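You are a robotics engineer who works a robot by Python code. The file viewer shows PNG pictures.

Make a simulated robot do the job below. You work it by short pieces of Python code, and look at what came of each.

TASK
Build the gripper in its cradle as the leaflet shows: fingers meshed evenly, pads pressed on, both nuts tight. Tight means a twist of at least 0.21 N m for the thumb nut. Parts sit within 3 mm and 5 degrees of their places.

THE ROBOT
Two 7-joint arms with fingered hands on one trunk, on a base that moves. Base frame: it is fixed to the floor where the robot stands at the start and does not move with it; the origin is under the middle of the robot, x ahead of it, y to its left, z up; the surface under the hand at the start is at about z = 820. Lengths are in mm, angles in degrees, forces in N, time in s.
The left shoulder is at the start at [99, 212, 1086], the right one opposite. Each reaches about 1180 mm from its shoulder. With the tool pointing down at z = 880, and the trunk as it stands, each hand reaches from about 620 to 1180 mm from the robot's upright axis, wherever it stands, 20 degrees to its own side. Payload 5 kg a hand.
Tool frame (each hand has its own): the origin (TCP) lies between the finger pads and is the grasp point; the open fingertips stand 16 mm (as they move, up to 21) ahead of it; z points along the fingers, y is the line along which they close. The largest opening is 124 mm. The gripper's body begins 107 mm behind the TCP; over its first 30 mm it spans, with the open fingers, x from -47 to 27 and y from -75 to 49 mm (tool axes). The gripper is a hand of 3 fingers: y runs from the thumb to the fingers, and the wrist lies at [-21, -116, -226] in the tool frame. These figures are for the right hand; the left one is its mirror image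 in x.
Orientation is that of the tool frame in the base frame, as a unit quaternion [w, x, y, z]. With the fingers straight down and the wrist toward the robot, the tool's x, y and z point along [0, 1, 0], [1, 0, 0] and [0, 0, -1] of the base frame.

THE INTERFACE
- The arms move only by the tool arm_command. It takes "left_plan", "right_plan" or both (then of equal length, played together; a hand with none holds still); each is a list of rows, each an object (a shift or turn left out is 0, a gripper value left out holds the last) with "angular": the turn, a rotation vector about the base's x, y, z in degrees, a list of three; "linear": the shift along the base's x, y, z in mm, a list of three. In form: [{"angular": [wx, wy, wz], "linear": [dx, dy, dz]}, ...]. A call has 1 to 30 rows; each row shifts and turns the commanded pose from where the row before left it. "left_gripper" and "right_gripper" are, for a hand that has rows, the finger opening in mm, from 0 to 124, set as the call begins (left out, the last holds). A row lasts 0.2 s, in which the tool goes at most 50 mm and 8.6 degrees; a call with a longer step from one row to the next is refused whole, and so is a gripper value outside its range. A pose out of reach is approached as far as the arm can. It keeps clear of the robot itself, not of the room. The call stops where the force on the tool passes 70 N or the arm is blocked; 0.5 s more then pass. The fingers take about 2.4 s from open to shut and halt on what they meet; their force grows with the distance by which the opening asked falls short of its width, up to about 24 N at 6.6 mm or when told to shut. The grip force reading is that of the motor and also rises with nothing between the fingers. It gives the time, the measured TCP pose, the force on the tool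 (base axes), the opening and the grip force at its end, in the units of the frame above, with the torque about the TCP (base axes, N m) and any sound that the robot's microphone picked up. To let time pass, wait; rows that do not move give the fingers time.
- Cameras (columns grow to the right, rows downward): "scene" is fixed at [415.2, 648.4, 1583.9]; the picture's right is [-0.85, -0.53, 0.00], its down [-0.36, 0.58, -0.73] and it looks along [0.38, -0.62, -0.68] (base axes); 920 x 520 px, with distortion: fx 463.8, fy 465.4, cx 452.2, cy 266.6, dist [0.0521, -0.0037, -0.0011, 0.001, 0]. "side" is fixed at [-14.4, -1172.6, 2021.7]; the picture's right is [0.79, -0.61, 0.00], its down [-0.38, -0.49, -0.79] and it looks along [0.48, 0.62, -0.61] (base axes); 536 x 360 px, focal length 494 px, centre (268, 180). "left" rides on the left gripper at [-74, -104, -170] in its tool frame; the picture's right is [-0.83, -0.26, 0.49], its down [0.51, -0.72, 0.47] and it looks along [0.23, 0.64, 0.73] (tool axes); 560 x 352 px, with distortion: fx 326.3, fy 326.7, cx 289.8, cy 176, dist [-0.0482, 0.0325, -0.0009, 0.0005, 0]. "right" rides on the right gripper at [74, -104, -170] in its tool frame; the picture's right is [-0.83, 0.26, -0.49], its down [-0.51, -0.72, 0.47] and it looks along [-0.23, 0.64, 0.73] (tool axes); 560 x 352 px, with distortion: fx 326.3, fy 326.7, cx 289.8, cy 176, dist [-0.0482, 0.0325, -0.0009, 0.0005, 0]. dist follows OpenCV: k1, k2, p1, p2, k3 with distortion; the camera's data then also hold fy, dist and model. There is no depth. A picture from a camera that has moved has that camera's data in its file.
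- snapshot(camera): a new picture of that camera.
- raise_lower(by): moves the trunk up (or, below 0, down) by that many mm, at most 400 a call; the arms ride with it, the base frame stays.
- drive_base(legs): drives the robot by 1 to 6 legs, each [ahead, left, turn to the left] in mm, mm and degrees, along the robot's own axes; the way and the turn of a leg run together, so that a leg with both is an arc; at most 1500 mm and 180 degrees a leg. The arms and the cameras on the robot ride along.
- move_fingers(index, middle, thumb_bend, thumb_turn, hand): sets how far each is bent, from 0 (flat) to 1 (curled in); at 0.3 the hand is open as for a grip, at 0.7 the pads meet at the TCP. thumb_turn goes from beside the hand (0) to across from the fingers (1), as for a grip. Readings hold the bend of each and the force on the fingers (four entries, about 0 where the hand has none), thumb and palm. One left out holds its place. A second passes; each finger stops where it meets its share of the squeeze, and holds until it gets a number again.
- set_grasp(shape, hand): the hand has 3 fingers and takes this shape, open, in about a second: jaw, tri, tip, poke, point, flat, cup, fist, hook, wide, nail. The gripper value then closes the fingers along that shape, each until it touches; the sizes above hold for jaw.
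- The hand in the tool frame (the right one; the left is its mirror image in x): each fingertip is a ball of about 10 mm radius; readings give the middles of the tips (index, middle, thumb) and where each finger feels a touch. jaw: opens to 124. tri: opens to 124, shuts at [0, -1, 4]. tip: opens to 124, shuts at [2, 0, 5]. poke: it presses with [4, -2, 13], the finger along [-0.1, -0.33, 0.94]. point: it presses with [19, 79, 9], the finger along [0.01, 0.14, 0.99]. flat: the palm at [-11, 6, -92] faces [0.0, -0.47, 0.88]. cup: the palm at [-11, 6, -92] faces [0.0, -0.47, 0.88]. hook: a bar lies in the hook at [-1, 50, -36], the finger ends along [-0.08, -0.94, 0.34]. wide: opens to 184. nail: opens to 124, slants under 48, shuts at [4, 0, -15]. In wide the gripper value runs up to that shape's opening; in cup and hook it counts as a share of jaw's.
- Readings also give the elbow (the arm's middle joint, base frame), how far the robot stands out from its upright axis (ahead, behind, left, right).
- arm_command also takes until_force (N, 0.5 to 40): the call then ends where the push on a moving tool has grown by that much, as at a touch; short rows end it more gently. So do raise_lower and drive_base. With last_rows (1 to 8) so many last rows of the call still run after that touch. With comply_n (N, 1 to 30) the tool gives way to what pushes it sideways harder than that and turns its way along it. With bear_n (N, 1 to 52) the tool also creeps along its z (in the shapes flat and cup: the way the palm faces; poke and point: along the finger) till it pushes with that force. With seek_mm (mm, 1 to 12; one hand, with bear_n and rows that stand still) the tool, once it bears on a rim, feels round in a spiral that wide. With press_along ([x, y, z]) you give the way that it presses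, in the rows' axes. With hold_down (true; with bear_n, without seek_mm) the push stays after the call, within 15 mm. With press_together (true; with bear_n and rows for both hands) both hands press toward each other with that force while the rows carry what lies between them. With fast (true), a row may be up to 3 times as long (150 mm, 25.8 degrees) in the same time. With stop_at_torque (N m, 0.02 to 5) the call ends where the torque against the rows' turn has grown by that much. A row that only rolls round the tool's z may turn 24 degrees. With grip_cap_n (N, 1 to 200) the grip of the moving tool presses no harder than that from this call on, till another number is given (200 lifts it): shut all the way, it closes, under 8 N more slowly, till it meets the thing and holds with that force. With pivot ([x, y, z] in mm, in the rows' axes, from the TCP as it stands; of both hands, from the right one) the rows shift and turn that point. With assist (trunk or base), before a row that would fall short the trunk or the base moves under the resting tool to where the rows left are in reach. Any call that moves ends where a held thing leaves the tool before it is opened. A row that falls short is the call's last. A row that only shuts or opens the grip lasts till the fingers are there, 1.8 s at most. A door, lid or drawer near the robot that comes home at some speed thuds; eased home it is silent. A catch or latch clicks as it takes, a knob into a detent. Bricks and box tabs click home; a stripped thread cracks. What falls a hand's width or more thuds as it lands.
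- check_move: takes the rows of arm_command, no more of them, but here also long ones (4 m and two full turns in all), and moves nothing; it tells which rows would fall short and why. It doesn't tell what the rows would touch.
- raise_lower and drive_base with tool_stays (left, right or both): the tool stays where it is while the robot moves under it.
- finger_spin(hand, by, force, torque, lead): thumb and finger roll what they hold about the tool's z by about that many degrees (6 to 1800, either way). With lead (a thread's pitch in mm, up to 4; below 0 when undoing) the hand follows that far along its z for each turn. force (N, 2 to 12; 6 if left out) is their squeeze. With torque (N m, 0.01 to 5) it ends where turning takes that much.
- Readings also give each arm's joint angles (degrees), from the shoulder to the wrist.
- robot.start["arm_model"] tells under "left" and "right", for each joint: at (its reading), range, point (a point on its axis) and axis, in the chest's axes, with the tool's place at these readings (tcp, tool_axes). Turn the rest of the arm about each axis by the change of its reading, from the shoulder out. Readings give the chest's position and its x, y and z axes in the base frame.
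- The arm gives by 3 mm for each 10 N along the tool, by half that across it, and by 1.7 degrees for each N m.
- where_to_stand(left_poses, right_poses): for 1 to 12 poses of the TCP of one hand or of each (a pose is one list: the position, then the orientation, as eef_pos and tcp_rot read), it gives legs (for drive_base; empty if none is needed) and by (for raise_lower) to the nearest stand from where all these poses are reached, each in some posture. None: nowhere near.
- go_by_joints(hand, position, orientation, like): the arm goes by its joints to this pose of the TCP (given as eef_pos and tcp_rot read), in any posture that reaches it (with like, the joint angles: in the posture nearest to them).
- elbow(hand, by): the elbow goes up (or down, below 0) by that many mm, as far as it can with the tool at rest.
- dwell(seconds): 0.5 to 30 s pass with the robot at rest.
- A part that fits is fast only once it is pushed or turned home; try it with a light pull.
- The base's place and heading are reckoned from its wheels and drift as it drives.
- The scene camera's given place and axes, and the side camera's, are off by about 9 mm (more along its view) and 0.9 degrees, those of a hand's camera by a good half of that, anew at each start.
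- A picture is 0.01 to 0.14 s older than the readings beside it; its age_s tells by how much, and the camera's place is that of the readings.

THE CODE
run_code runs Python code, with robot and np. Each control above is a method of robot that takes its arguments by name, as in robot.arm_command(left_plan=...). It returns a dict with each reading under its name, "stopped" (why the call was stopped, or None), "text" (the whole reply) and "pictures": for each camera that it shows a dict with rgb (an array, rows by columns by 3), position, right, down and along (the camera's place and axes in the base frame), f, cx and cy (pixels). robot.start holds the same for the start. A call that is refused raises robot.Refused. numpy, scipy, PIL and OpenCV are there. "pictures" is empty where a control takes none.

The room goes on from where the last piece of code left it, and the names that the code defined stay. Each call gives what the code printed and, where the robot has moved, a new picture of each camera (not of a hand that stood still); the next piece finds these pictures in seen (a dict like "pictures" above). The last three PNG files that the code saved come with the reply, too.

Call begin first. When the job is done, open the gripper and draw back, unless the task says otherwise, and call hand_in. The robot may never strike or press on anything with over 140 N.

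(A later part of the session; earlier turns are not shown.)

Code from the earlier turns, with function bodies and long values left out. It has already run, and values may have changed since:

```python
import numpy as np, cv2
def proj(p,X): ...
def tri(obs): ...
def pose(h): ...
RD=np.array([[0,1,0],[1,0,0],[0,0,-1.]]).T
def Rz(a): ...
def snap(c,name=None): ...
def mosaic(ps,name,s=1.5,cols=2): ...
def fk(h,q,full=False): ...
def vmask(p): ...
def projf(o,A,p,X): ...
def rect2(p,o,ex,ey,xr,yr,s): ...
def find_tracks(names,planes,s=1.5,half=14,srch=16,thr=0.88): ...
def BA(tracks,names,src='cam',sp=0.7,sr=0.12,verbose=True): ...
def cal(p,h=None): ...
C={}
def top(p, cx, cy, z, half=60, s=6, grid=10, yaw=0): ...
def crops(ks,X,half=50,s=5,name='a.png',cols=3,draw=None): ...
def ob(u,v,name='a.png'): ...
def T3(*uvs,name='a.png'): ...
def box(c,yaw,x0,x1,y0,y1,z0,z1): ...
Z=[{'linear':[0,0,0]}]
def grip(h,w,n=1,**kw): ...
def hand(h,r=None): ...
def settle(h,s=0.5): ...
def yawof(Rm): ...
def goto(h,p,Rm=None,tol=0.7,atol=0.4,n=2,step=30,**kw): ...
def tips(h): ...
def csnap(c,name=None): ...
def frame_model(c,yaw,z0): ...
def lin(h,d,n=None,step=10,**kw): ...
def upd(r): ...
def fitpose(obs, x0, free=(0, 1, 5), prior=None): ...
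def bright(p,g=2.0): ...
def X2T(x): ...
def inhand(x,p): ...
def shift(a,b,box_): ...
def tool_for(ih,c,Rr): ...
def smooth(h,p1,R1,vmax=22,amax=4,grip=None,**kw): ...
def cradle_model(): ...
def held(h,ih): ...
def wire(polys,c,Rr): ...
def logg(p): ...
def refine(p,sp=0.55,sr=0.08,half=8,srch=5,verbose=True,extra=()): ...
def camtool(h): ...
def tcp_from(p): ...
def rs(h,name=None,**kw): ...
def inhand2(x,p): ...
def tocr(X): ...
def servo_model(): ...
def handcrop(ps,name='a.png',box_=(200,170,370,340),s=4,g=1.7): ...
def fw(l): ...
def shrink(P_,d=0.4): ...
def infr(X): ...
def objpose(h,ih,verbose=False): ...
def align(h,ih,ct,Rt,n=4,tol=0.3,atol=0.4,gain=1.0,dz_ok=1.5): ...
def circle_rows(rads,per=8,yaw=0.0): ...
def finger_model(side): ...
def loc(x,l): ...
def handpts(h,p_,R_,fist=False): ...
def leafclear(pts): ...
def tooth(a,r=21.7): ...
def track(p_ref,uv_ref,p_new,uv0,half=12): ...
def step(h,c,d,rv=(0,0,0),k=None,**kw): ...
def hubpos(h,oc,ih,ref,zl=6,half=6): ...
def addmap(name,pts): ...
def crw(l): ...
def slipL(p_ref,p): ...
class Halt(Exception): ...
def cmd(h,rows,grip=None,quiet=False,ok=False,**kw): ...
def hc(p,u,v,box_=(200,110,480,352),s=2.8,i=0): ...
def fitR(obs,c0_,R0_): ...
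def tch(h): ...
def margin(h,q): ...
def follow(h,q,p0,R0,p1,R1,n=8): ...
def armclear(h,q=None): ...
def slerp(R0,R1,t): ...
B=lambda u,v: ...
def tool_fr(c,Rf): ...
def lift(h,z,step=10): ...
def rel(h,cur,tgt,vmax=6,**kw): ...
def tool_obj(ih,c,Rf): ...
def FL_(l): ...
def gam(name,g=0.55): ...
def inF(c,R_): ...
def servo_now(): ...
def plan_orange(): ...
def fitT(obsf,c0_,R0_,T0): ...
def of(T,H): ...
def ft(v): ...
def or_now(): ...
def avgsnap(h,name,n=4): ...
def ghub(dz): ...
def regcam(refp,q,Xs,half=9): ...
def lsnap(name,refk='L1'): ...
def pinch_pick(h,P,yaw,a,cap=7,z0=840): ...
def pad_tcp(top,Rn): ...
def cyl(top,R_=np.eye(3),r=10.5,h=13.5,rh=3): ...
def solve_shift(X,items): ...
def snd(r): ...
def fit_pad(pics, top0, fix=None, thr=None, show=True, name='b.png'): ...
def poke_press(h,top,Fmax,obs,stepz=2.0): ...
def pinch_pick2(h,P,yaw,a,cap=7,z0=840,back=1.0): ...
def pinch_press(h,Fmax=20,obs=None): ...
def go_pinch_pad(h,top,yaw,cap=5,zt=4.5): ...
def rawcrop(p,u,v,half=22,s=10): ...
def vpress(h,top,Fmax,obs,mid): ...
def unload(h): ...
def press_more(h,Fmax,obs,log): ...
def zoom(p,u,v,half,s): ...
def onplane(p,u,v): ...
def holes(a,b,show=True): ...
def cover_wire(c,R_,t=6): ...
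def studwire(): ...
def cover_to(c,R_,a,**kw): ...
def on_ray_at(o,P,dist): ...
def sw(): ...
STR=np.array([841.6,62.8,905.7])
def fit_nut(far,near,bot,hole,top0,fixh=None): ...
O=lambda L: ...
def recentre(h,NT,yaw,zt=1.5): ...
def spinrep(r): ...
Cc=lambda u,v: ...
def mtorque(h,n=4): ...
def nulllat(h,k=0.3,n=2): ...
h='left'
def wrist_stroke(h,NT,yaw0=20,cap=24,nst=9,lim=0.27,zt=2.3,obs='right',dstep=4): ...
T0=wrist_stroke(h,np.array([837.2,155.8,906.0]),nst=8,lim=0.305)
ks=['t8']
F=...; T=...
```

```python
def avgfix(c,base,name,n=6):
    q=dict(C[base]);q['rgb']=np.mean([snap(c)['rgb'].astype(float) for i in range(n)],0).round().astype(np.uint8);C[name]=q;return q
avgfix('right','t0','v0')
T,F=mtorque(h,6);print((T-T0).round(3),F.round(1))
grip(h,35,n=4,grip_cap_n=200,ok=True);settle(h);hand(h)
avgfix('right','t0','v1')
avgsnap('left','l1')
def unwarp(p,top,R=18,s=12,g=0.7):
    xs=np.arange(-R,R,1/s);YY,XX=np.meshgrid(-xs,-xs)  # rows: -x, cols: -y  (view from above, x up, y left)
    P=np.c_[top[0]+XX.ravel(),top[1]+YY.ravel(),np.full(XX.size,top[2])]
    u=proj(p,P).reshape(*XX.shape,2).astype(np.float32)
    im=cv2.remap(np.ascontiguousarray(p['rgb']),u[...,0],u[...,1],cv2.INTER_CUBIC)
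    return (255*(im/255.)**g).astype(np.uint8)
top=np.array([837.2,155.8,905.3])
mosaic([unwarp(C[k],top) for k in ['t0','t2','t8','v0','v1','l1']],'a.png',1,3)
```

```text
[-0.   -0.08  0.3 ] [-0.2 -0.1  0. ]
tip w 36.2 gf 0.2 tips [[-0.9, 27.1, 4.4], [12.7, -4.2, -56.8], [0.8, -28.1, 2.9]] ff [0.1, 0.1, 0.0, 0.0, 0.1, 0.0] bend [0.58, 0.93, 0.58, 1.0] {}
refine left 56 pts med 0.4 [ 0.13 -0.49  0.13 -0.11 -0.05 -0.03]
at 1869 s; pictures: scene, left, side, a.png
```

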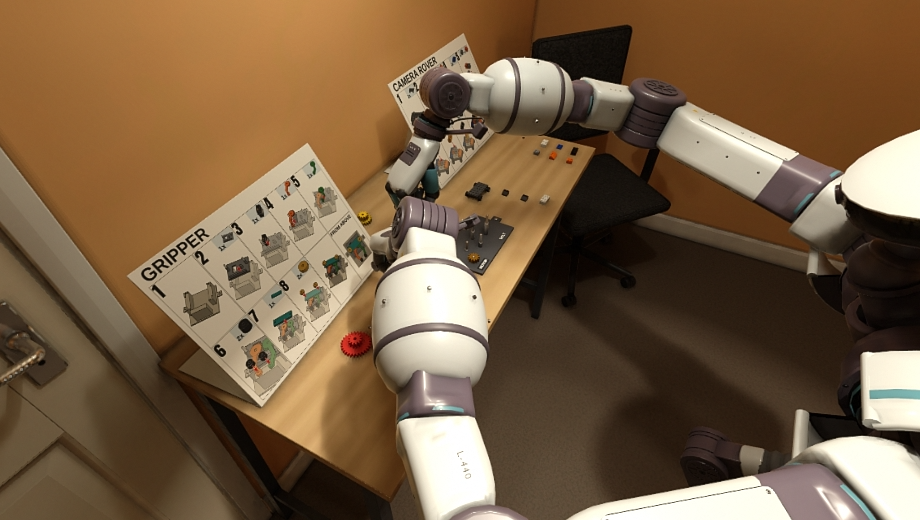

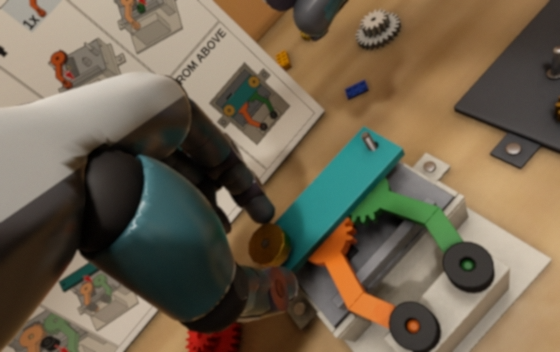

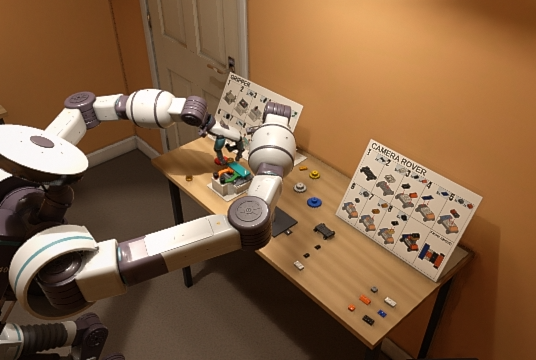

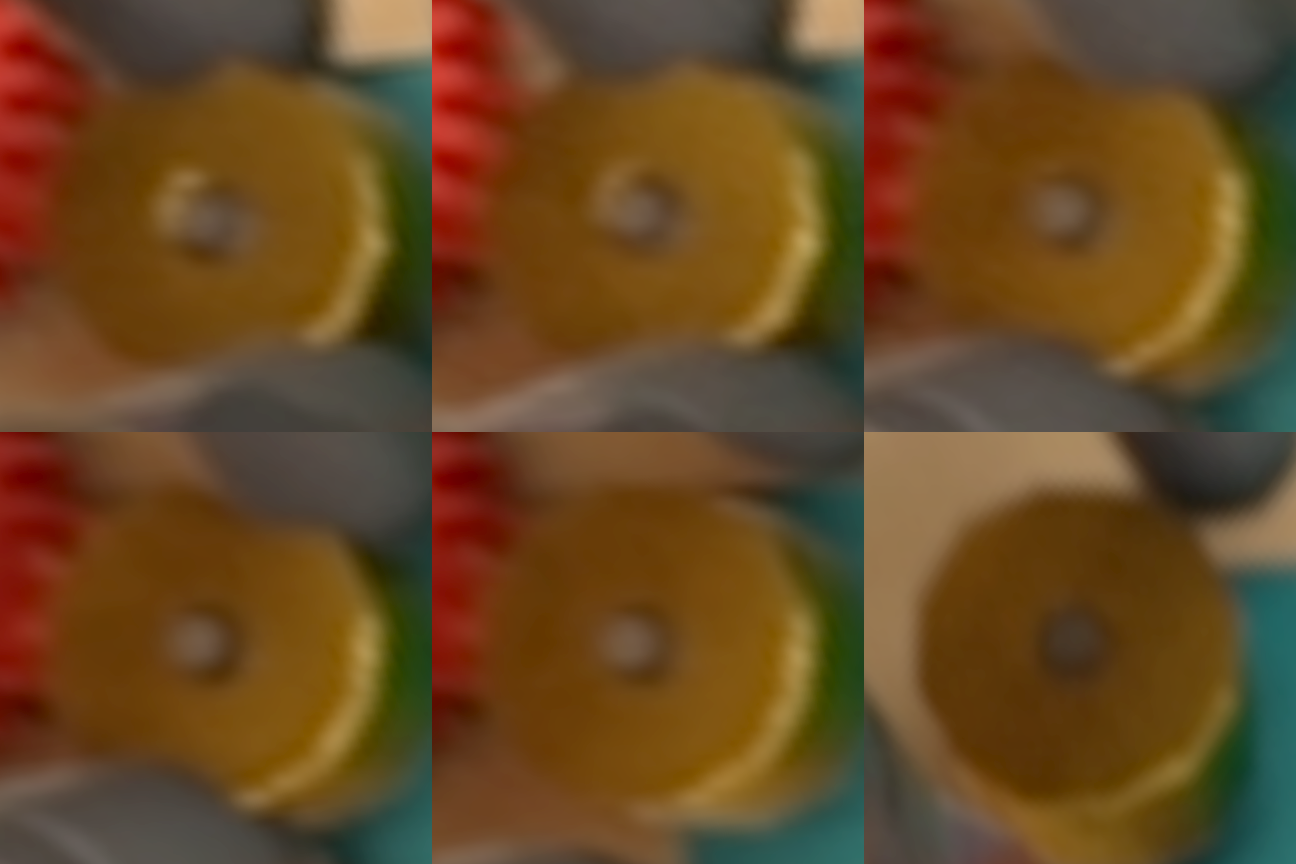

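```python
grip(h,41,n=2,ok=True)
lift(h,965,step=6);settle(h);print(pose(h)[0])
assert pose(h)[0][2]>955
avgsnap('left','la');avgsnap('right','ra')
smooth(h,[740,215,960],Rz(-10)@RD,vmax=18,quiet=True);settle(h)
smooth(h,[715,215,905],Rz(-10)@RD,vmax=14,quiet=True);settle(h)
avgsnap('left','n1')
smooth(h,[694.5,241.1,885],Rz(-10)@RD,vmax=10,quiet=True);settle(h)
a=avgsnap('left','n2')
N2=np.array([694.5,241.1,832.5])
crops(['n1','n2'],N2,half=30,s=8,cols=2,draw=[[N2]])
```

```text
[836.1 155.7 964.9]
refine left 80 pts med 0.28 [ 0.49  0.1   0.74 -0.02 -0.07  0.03]
refine right 53 pts med 0.21 [ 0.98  0.27 -0.46  0.01 -0.03 -0.12]
refine left 39 pts med 0.5 [ 0.44  0.56 -0.33  0.02  0.02  0.07]
refine left 20 pts med 0.65 [ 0.79  0.26  0.06  0.04 -0.07  0.02]
at 1880 s; pictures: scene, left, side, a.png
```

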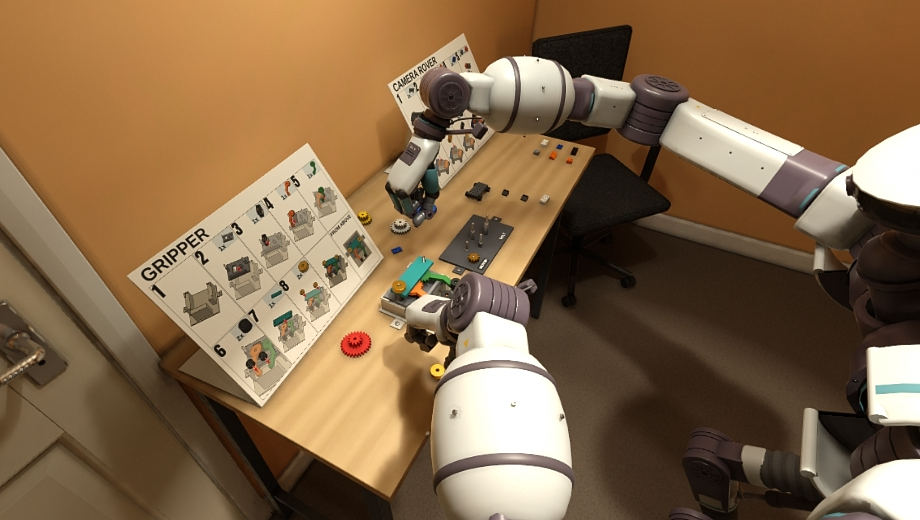

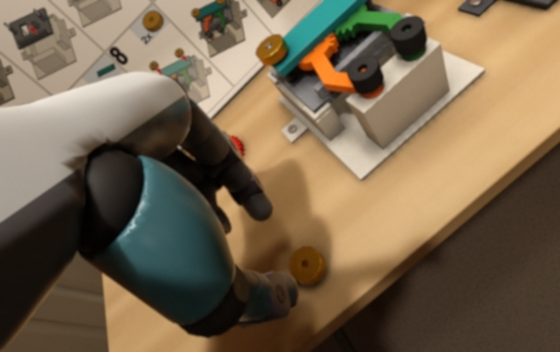

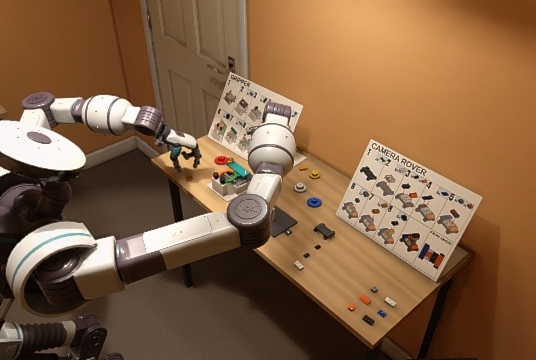

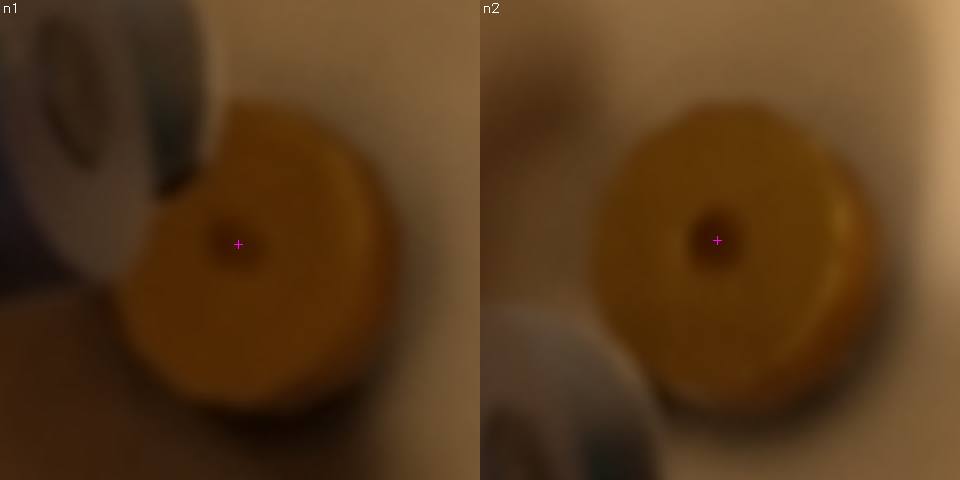

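```python
pr,Rr=pose('right')
smooth('right',pr+[4,-92,0],Rr,vmax=12,quiet=True);settle('right')
pinch_pick2(h,N2,-10,a,cap=7,back=0.6)
a=avgsnap('left','n3');b=avgsnap('right','r2')
crops(['n3'],N2,half=40,s=8,cols=1,draw=[[N2]])
```

```text
refine left 11 pts med 0.41 [ 0.2   0.29  0.32  0.01 -0.06  0.09]
off [ 0.6   0.51 -0.74]
[693.2 239.8 838.2] [0.4, 0.02, 0.02] None
[692.3 240.7 836.5] [0.28, -0.28, 0.16] None
[692.3 240.6 836. ] [0.1, 0.13, 1.28] [None, None, [-4.7, -36.8, 16.0]]
tip w 22.2 gf 7.1 tips [[-1.3, 20.1, 5.5], [11.7, -2.9, -71.2], [0.2, -21.2, 2.8]] ff [6.5, 0.0, 0.1, 0.0, 6.5, 0.1] bend [0.63, 1.0, 0.62, 1.0] {'left_touch': [[-0.7, 12.3, 5.1], None, [-1.3, -14.2, 3.6]]}
[-0.16, 0.08, -0.2]
refine left 11 pts med 0.48 [ 0.45 -0.29 -0.   -0.05 -0.01  0.03]
refine right 88 pts med 0.21 [ 0.39 -0.21 -1.56 -0.1   0.05 -0.11]
at 1893 s; pictures: scene, right, left, side, a.png
```

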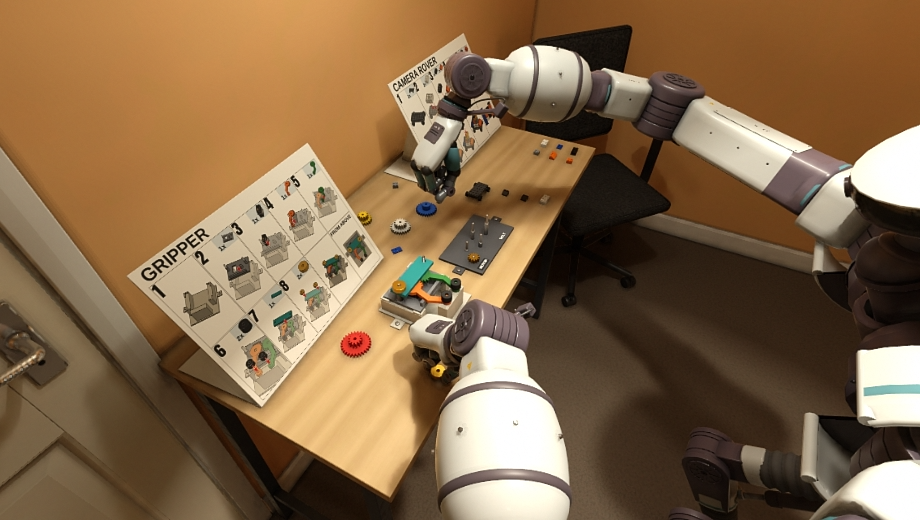

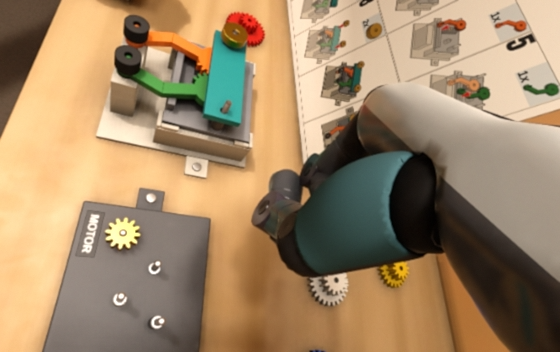

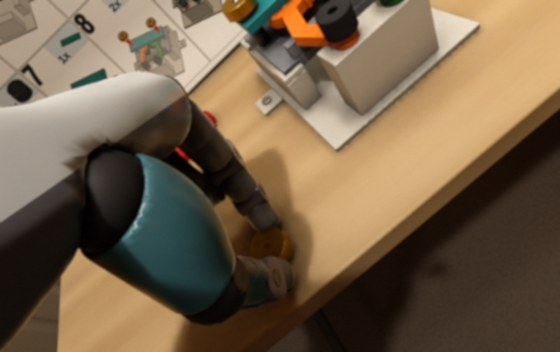

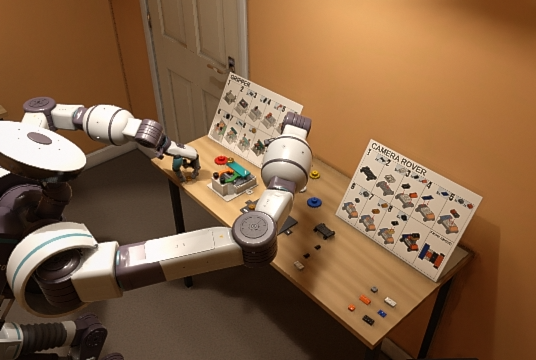

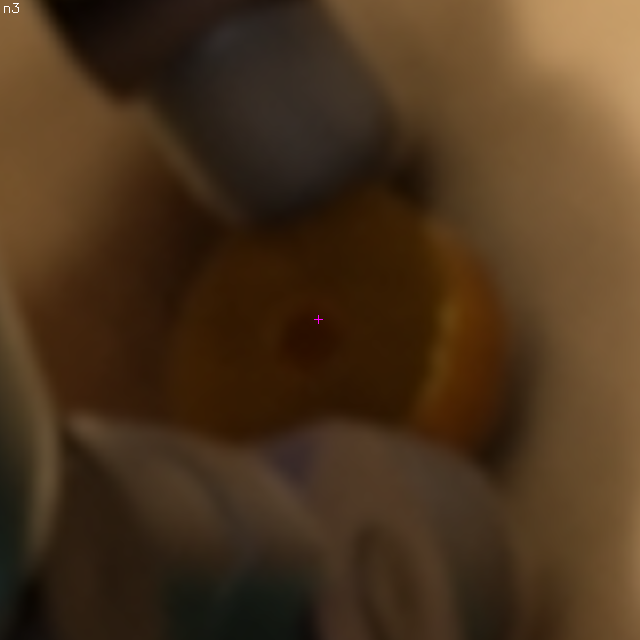

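```python
lin(h,[0,0,12],step=3,quiet=True);settle(h);hand(h)
lift(h,960,step=8);settle(h);hand(h)
assert pose(h)[0][2]>952
print(STR)
smooth(h,[842.3,62,955],Rz(-5)@RD,vmax=14,quiet=True);settle(h)
smooth(h,[842.3,62,935],Rz(-5)@RD,vmax=6,quiet=True,until_force=2);settle(h);hand(h)
a=avgsnap('left','l1');b=avgsnap('right','r1')
pL,RL=tcp_from(a);print(pL)
crops(['l1','r1'],np.array([842.3,62,917]),half=50,s=6,cols=2,draw=[[np.array([842.3,62,906])]])
```

```text
tip w 22.2 gf 7.1 tips [[-1.3, 20.1, 5.5], [11.7, -2.9, -71.2], [0.2, -21.2, 2.8]] ff [6.5, 0.0, 0.1, 0.1, 6.5, 0.0] bend [0.63, 1.0, 0.62, 1.0] {'left_touch': [[-0.7, 12.0, 6.3], None, [-0.7, -13.8, 3.3]]}
tip w 20.3 gf 6.6 tips [[-2.3, 18.8, 5.3], [11.7, -2.9, -71.2], [-0.9, -21.8, 3.3]] ff [6.2, 0.0, 0.0, 0.0, 6.2, 0.0] bend [0.63, 1.0, 0.63, 1.0] {'left_touch': [[-2.3, 12.1, 5.3], None, [-1.8, -13.9, 5.1]]}
[841.6  62.8 905.7]
tip w 23.1 gf 7.0 tips [[-2.2, 19.8, 4.8], [11.7, -2.9, -71.2], [0.3, -21.5, 3.0]] ff [6.7, 0.0, 0.0, 0.1, 6.6, 0.0] bend [0.63, 1.0, 0.62, 1.0] {'left_touch': [[-1.5, 11.9, 4.3], None, [-0.9, -13.3, 3.3]]}
refine left 30 pts med 0.23 [ 0.24 -0.33  0.69 -0.06 -0.1   0.05]
refine right 44 pts med 0.24 [ 0.56 -0.13 -1.54 -0.12  0.05 -0.09]
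[842.45  61.73 934.35]
at 1907 s; pictures: scene, left, side, a.png
```

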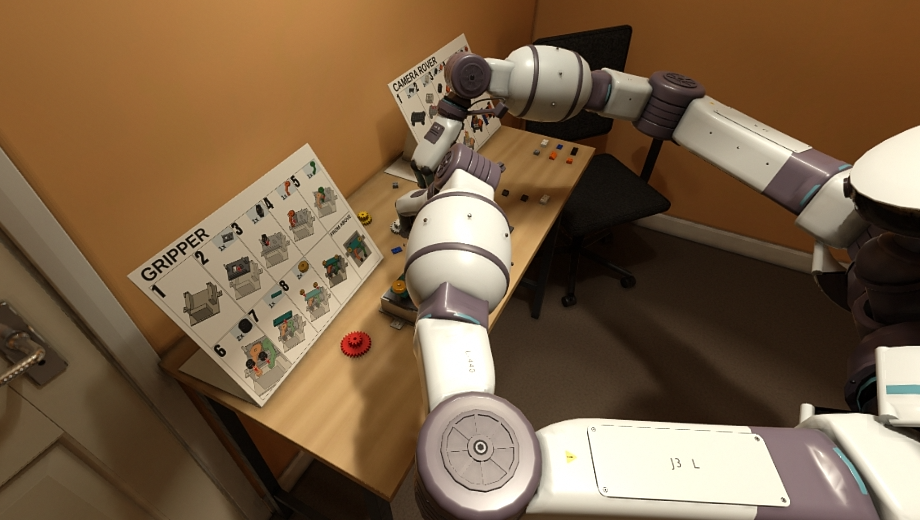

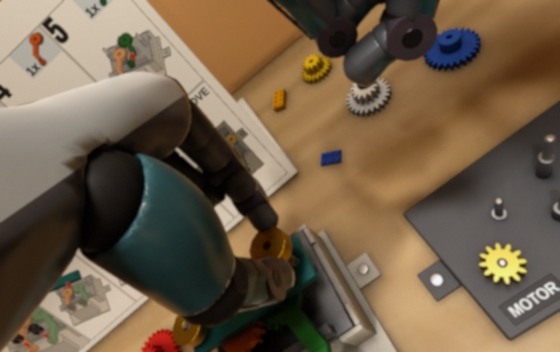

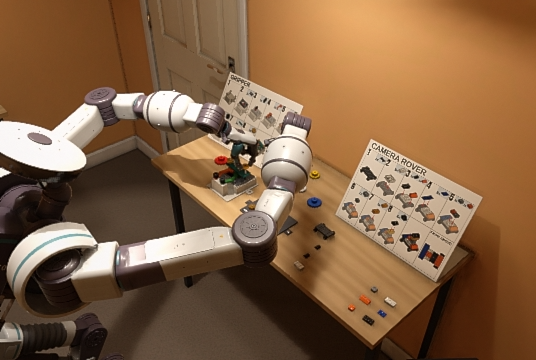

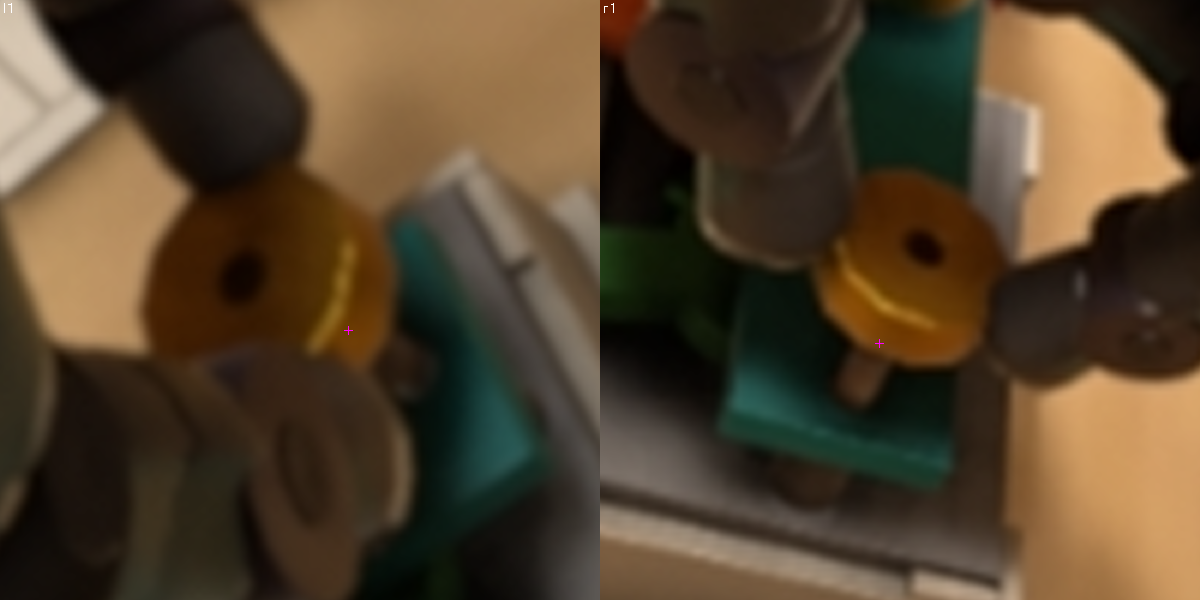

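```python
o1,o2=ob(241,278),ob(924,246)
HN=tri([o1,o2]);print(HN, RL.T@(HN[0]-pL))
HN=HN[0]
crops(['l1','r1'],HN-[0,0,4],half=30,s=10,cols=2,draw=cyl(HN,r=13.3,h=9,rh=3),name='b.png')
crops(['la','ra','r2','v1'],np.array([842.3,62,900]),half=22,s=10,cols=2,draw=[[np.array([842.3,62,906])],[np.array([842.3,62,892.3])]])
```

```text
(array([841.41,  62.54, 929.09]), [0.2, 0.2]) [ 0.73 -1.12  5.25]
at 1907 s; pictures: b.png, a.png
```

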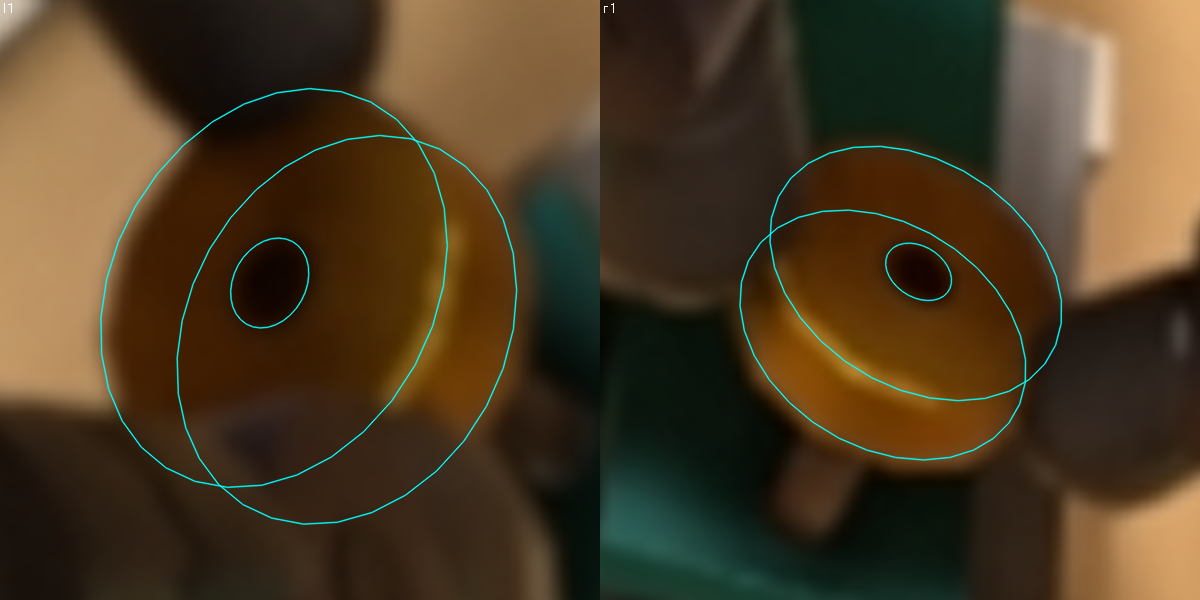

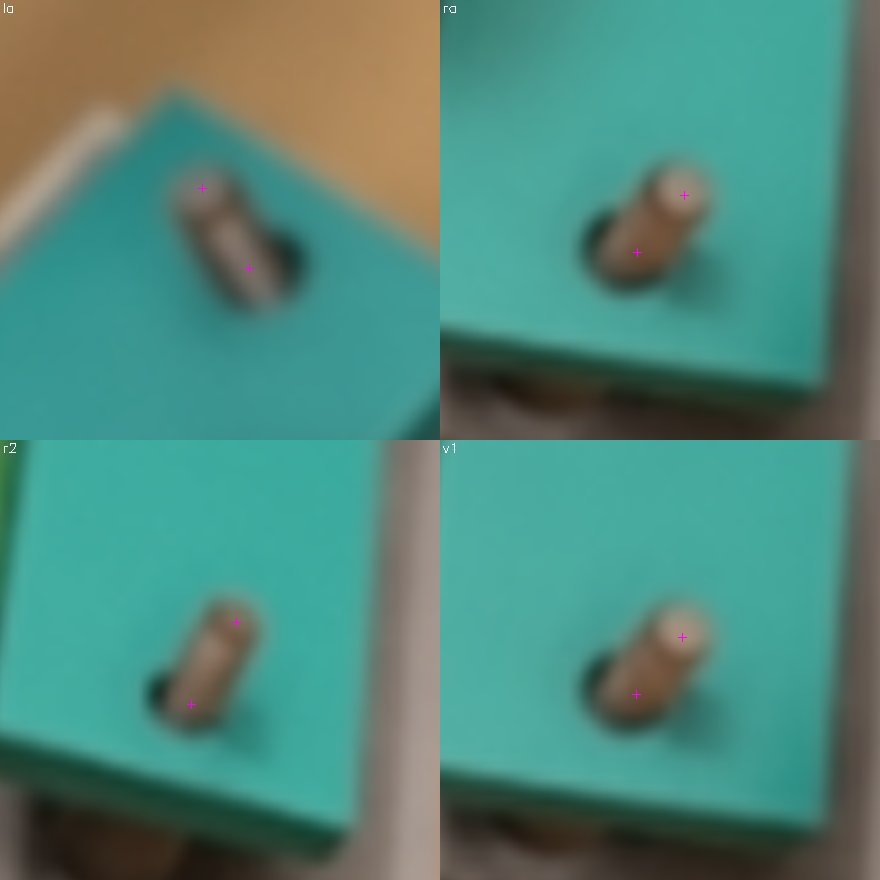

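```python
S=tri([ob(204,192),ob(681,189),ob(234,620)]);print(S);STR2=S[0]
d=STR2-HN;print(d)
lin(h,[d[0],d[1],-8.5],n=4,quiet=True);r=settle(h);print(r[h+'_mean force'])
a=avgsnap('left','l1');b=avgfix('right','r1','r3',4)
pL1,RL1=tcp_from(a);HN1=pL1+RL1@(RL.T@(HN-pL));print(HN1)
crops(['l1','r3'],HN1-[0,0,6],half=32,s=9,cols=2,draw=[[HN1],[STR2]])
```

```text
(array([842.  ,  62.24, 906.07]), [0.1, 0.2, 0.1])
[  0.59  -0.3  -23.02]
[-0.09, 0.1, -0.34]
refine left 30 pts med 0.27 [-0.6  -0.37  0.68 -0.04 -0.03  0.04]
[841.91  62.4  920.7 ]
at 1908 s; pictures: scene, left, side, a.png
```

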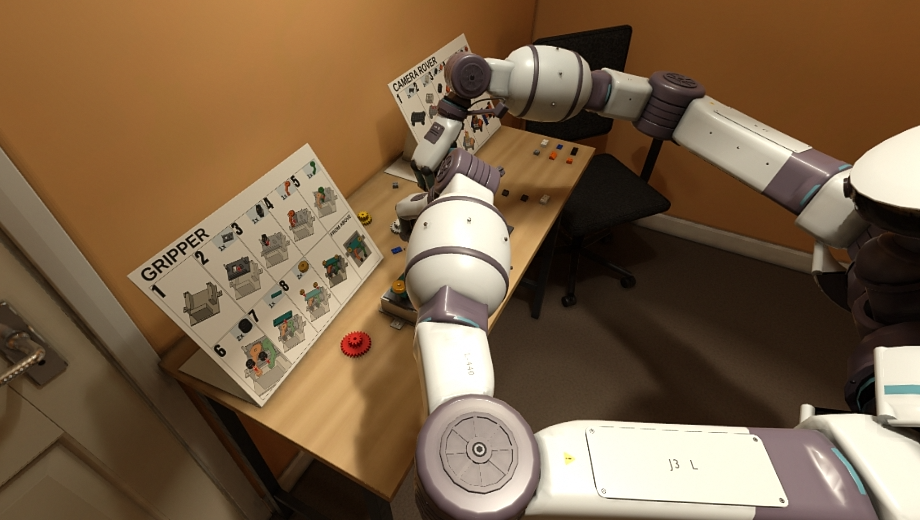

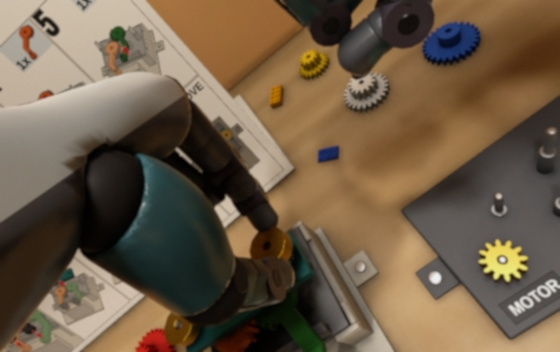

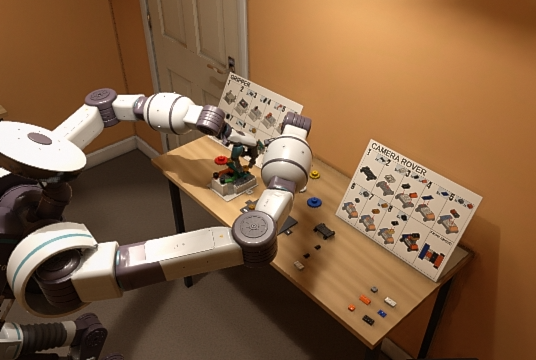

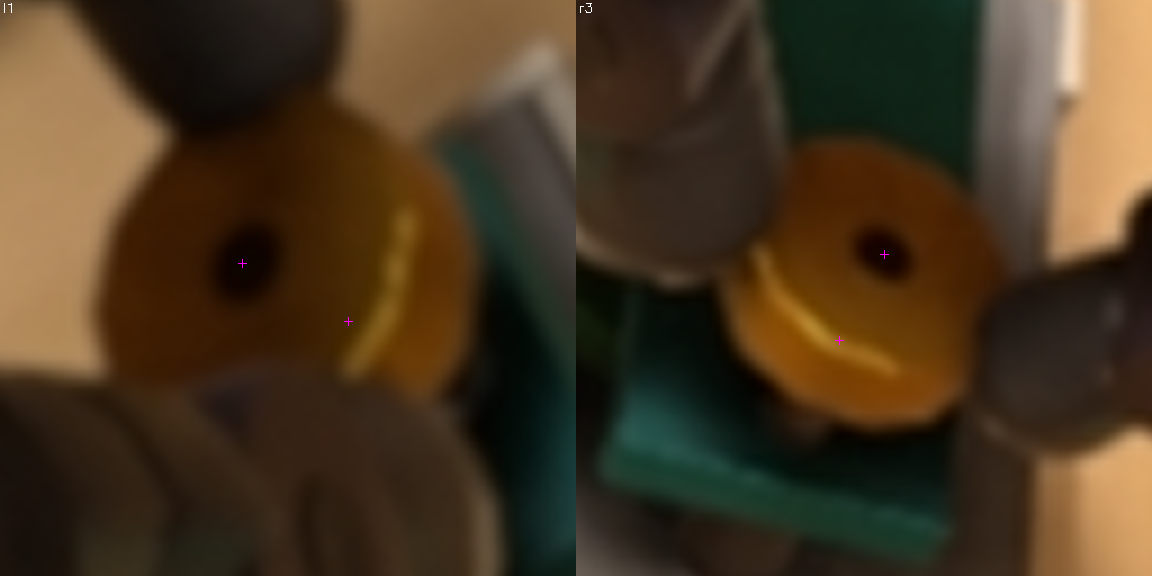

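```python
IN2=RL.T@(HN-pL)
F=np.zeros(3)
for i in range(15):
    d=np.clip([F[0]*0.2,F[1]*0.2],-0.3,0.3) if np.hypot(F[0],F[1])>0.6 else [0,0]
    lin(h,[d[0],d[1],-1.0],n=1,quiet=True,ok=True);r=settle(h);F=np.array(r[h+'_mean force'])
    print(i,pose(h)[0],F,tch(h),snd(r))
    if F[2]>1.6: break
a=avgsnap('left','l1');b=avgfix('right','r1','r3',4)
pL1,RL1=tcp_from(a);HN1=pL1+RL1@IN2;print(HN1)
crops(['l1','r3'],HN1-[0,0,6],half=32,s=9,cols=2,draw=[[HN1],[STR2]])
```

```text
0 [841.3  60.6 925.5] [ 0.05 -0.19 -0.56] [[-1.3, 12.3, 4.5], None, [-1.1, -12.9, 3.7]] {}
1 [841.6  59.9 923.7] [-0.19 -0.07 -0.5 ] [[-2.2, 12.4, 4.7], None, [-2.0, -13.1, 2.4]] {}
2 [842.2  60.9 923.4] [ 0.38 -0.05  0.4 ] [[-2.2, 13.0, 5.2], None, [-1.6, -12.8, 2.7]] {}
3 [842.5  61.  922.5] [ 0.23  0.62 -0.05] [[-1.1, 12.9, 5.2], None, [-2.2, -13.5, 2.4]] {}
4 [841.9  60.6 921. ] [-0.03 -0.16 -1.  ] [[-1.0, 12.4, 5.5], None, [-0.5, -13.9, 4.0]] {}
5 [843.9  61.4 919. ] [ 0.12  0.01 -0.52] [[-0.8, 11.9, 5.2], None, [-0.6, -14.4, 3.9]] {}
6 [842.4  61.  918.3] [-0.08  0.03 -0.18] [[-1.3, 12.2, 4.9], None, [-0.6, -14.4, 4.0]] {}
7 [842.2  59.4 918.4] [-0.39  0.73 -0.07] [[-0.7, 12.2, 5.4], None, [-0.8, -13.8, 3.8]] {}
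8 [843.3  60.9 916.3] [ 0.1  -0.47 -0.73] [[-1.4, 11.4, 4.6], None, [-1.4, -14.9, 3.6]] {}
9 [842.3  60.2 915.5] [ 0.25 -0.05 -0.7 ] [[-1.2, 12.6, 4.4], None, [-1.4, -14.5, 4.9]] {}
10 [843.7  61.4 915.2] [ 0.45  0.18 -0.88] [[-0.5, 13.4, 5.0], None, [-0.7, -12.6, 4.8]] {}
11 [843.7  61.4 915.1] [ 0.25  0.19 -0.63] [[-0.8, 11.8, 5.6], None, [-0.6, -13.3, 4.9]] {}
12 [843.7  61.4 914.7] [0.53 0.28 1.46] [[-1.4, 13.1, 4.7], None, [-0.8, -13.2, 3.9]] {}
13 [842.5  60.4 914.2] [0.48 0.33 3.31] [[-0.3, 12.9, 5.1], None, [-1.0, -12.9, 3.7]] {}
refine left 36 pts med 0.36 [ 0.16  0.19 -0.15 -0.04 -0.01  0.07]
[842.18  62.69 908.77]
at 1922 s; pictures: scene, left, side, a.png
```

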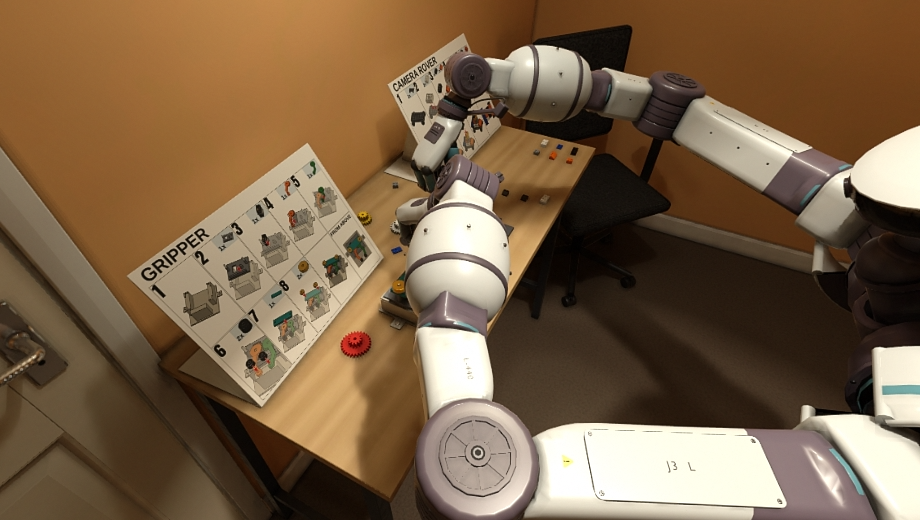

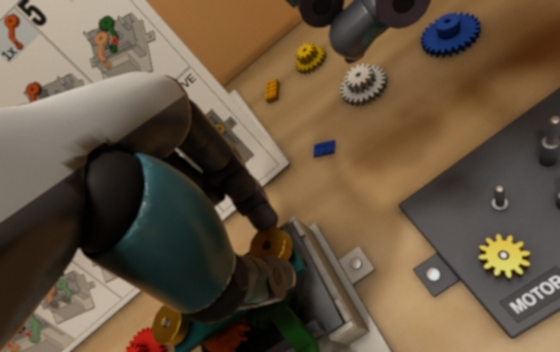

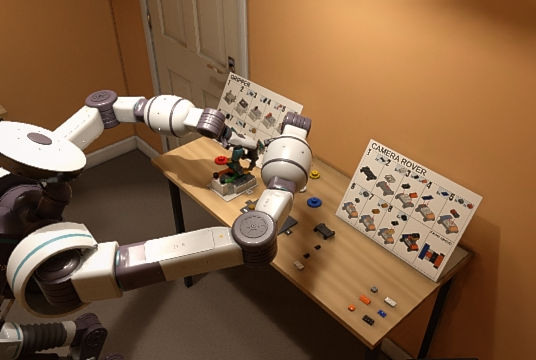

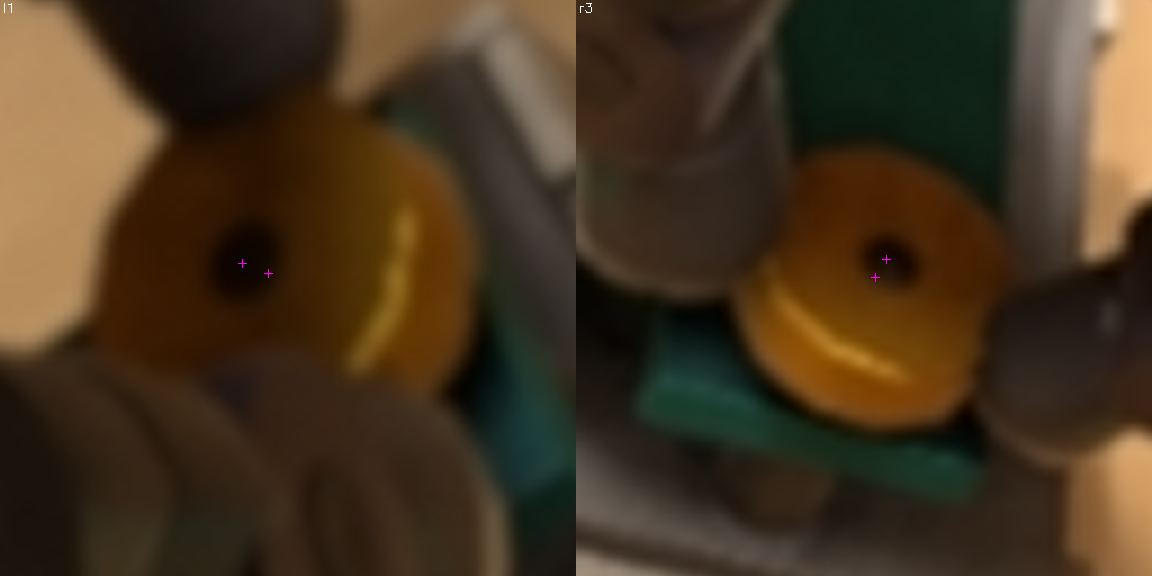

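```python
lin(h,[0,0,0.4],n=1,quiet=True,ok=True)
r=cmd(h,[{'angular':[0,0,-2.5]}]*6+Z,quiet=True,ok=True);T,F=mtorque(h,3);print(T,F)
nulllat(h)
grip(h,35,n=4,grip_cap_n=200,ok=True);settle(h);hand(h)
NT2=np.array([842.2,62.4,908.9])
recentre(h,NT2,-3,zt=2.3);recentre(h,NT2,-3,zt=2.3)
a=avgsnap('left','l0');b=avgfix('right','r1','r0',4)
r=upd(robot.finger_spin(hand=h,by=400,force=6,torque=0.12,lead=1.3))
print(r['text'][-130:]);r=settle(h);hand(h);print(r[h+'_mean force'])
a=avgsnap('left','l1');b=avgfix('right','r1','r3',4)
print(tcp_from(a)[0],pose(h)[0])
crops(['l0','r0','l1','r3'],STR2-[0,0,3],half=32,s=8,cols=2,draw=[[STR2]])
```

```text
[ 0.01 -0.01  0.01] [0.13 0.61 2.77]
tip w 33.4 gf 0.1 tips [[-1.7, 27.7, 6.3], [12.6, -4.6, -57.3], [0.1, -29.3, 4.7]] ff [0.1, 0.1, 0.0, 0.0, 0.1, 0.1] bend [0.57, 0.93, 0.59, 1.0] {}
refine left 51 pts med 0.31 [-0.02  0.26 -0.1   0.01  0.    0.08]
re [-0.72  1.79 -3.3 ]
refine left 33 pts med 0.44 [-0.55 -0.75  0.63 -0.07 -0.03 -0.02]
re [-0.1 -0.3  0.2]
refine left 31 pts med 0.38 [-0.82 -0.62  0.09 -0.05  0.05  0.01]
 [83.4, -0.3, 1095.2]
chest axes: [[0.806, 0.0, -0.5919], [0.0, 1.0, 0.0], [0.5919, 0.0, 0.806]]
fingers rolled: 400.0
strokes: 12
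tip w 31.3 gf 0.0 tips [[-1.1, 25.6, 5.1], [13.7, -4.0, -56.7], [-0.3, -26.6, 4.6]] ff [0.0, 0.1, 0.0, 0.1, 0.0, 0.1] bend [0.58, 0.93, 0.6, 1.0] {}
[0.07, 0.19, -0.1]
refine left 35 pts med 0.38 [-0.09  0.24  0.83 -0.01 -0.09  0.09]
[842.56  63.04 909.64] [841.3  62.4 909. ]
at 1960 s; pictures: scene, left, side, a.png
```

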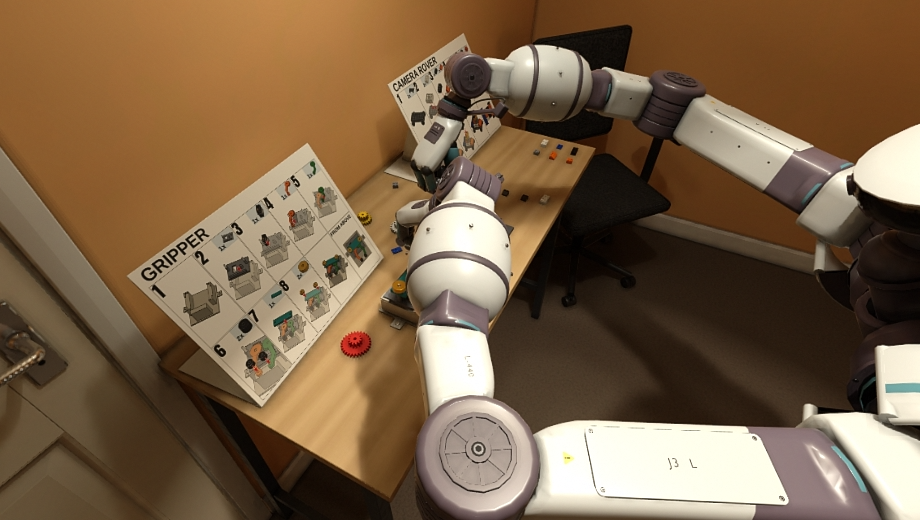

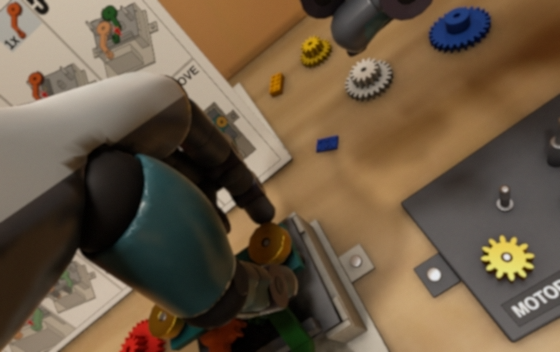

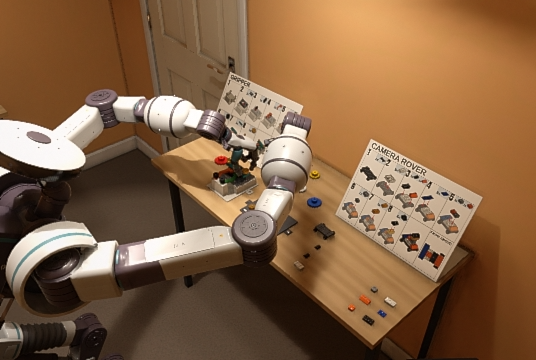

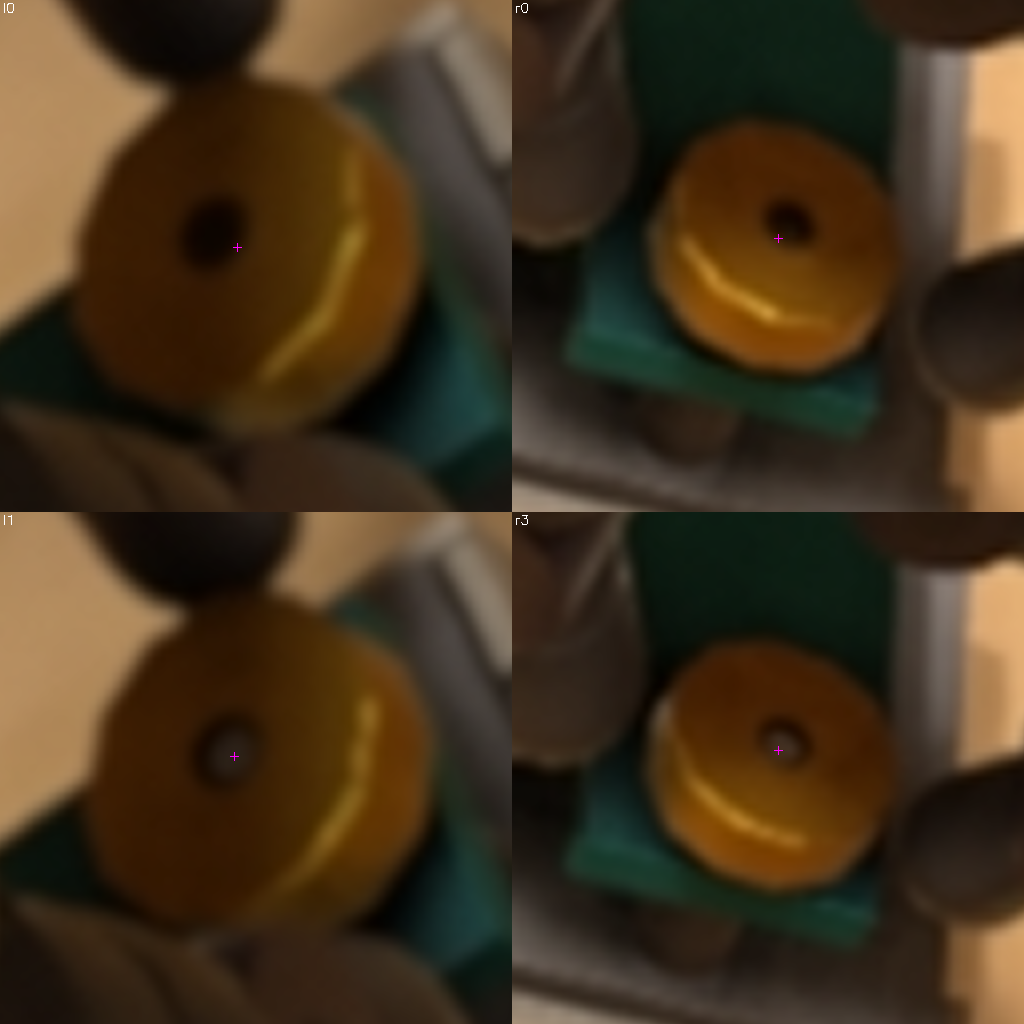

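```python
NT2=np.array([842.2,62.4,907.2])
recentre(h,NT2,0,zt=2.3)
r=upd(robot.finger_spin(hand=h,by=420,force=6,torque=0.12,lead=1.2))
print(r['text'][-130:]);r=settle(h);hand(h);print(r[h+'_mean force'])
a=avgsnap('left','l1');b=avgfix('right','r1','r3',4)
print(tcp_from(a)[0],pose(h)[0])
crops(['l1','r3'],STR2-[0,0,3],half=32,s=8,cols=2,draw=[[STR2]])
```

```text
refine left 35 pts med 0.36 [-0.09  0.24  0.83 -0.01 -0.09  0.09]
re [-0.06  0.36 -0.13]
 [83.4, -0.3, 1095.2]
chest axes: [[0.806, 0.0, -0.5919], [0.0, 1.0, 0.0], [0.5919, 0.0, 0.806]]
fingers rolled: 420.0
strokes: 13
tip w 27.9 gf 0.1 tips [[-1.7, 24.9, 5.9], [13.5, -4.2, -57.7], [0.4, -26.1, 3.8]] ff [0.1, 0.1, 0.1, 0.0, 0.1, 0.0] bend [0.59, 0.93, 0.61, 1.0] {}
[0.09, 0.04, 0.0]
refine left 30 pts med 0.47 [-0.48 -0.49 -0.18 -0.08  0.04  0.01]
[841.93  63.84 908.22] [841.2  63.4 906.8]
at 1991 s; pictures: scene, left, side, a.png
```

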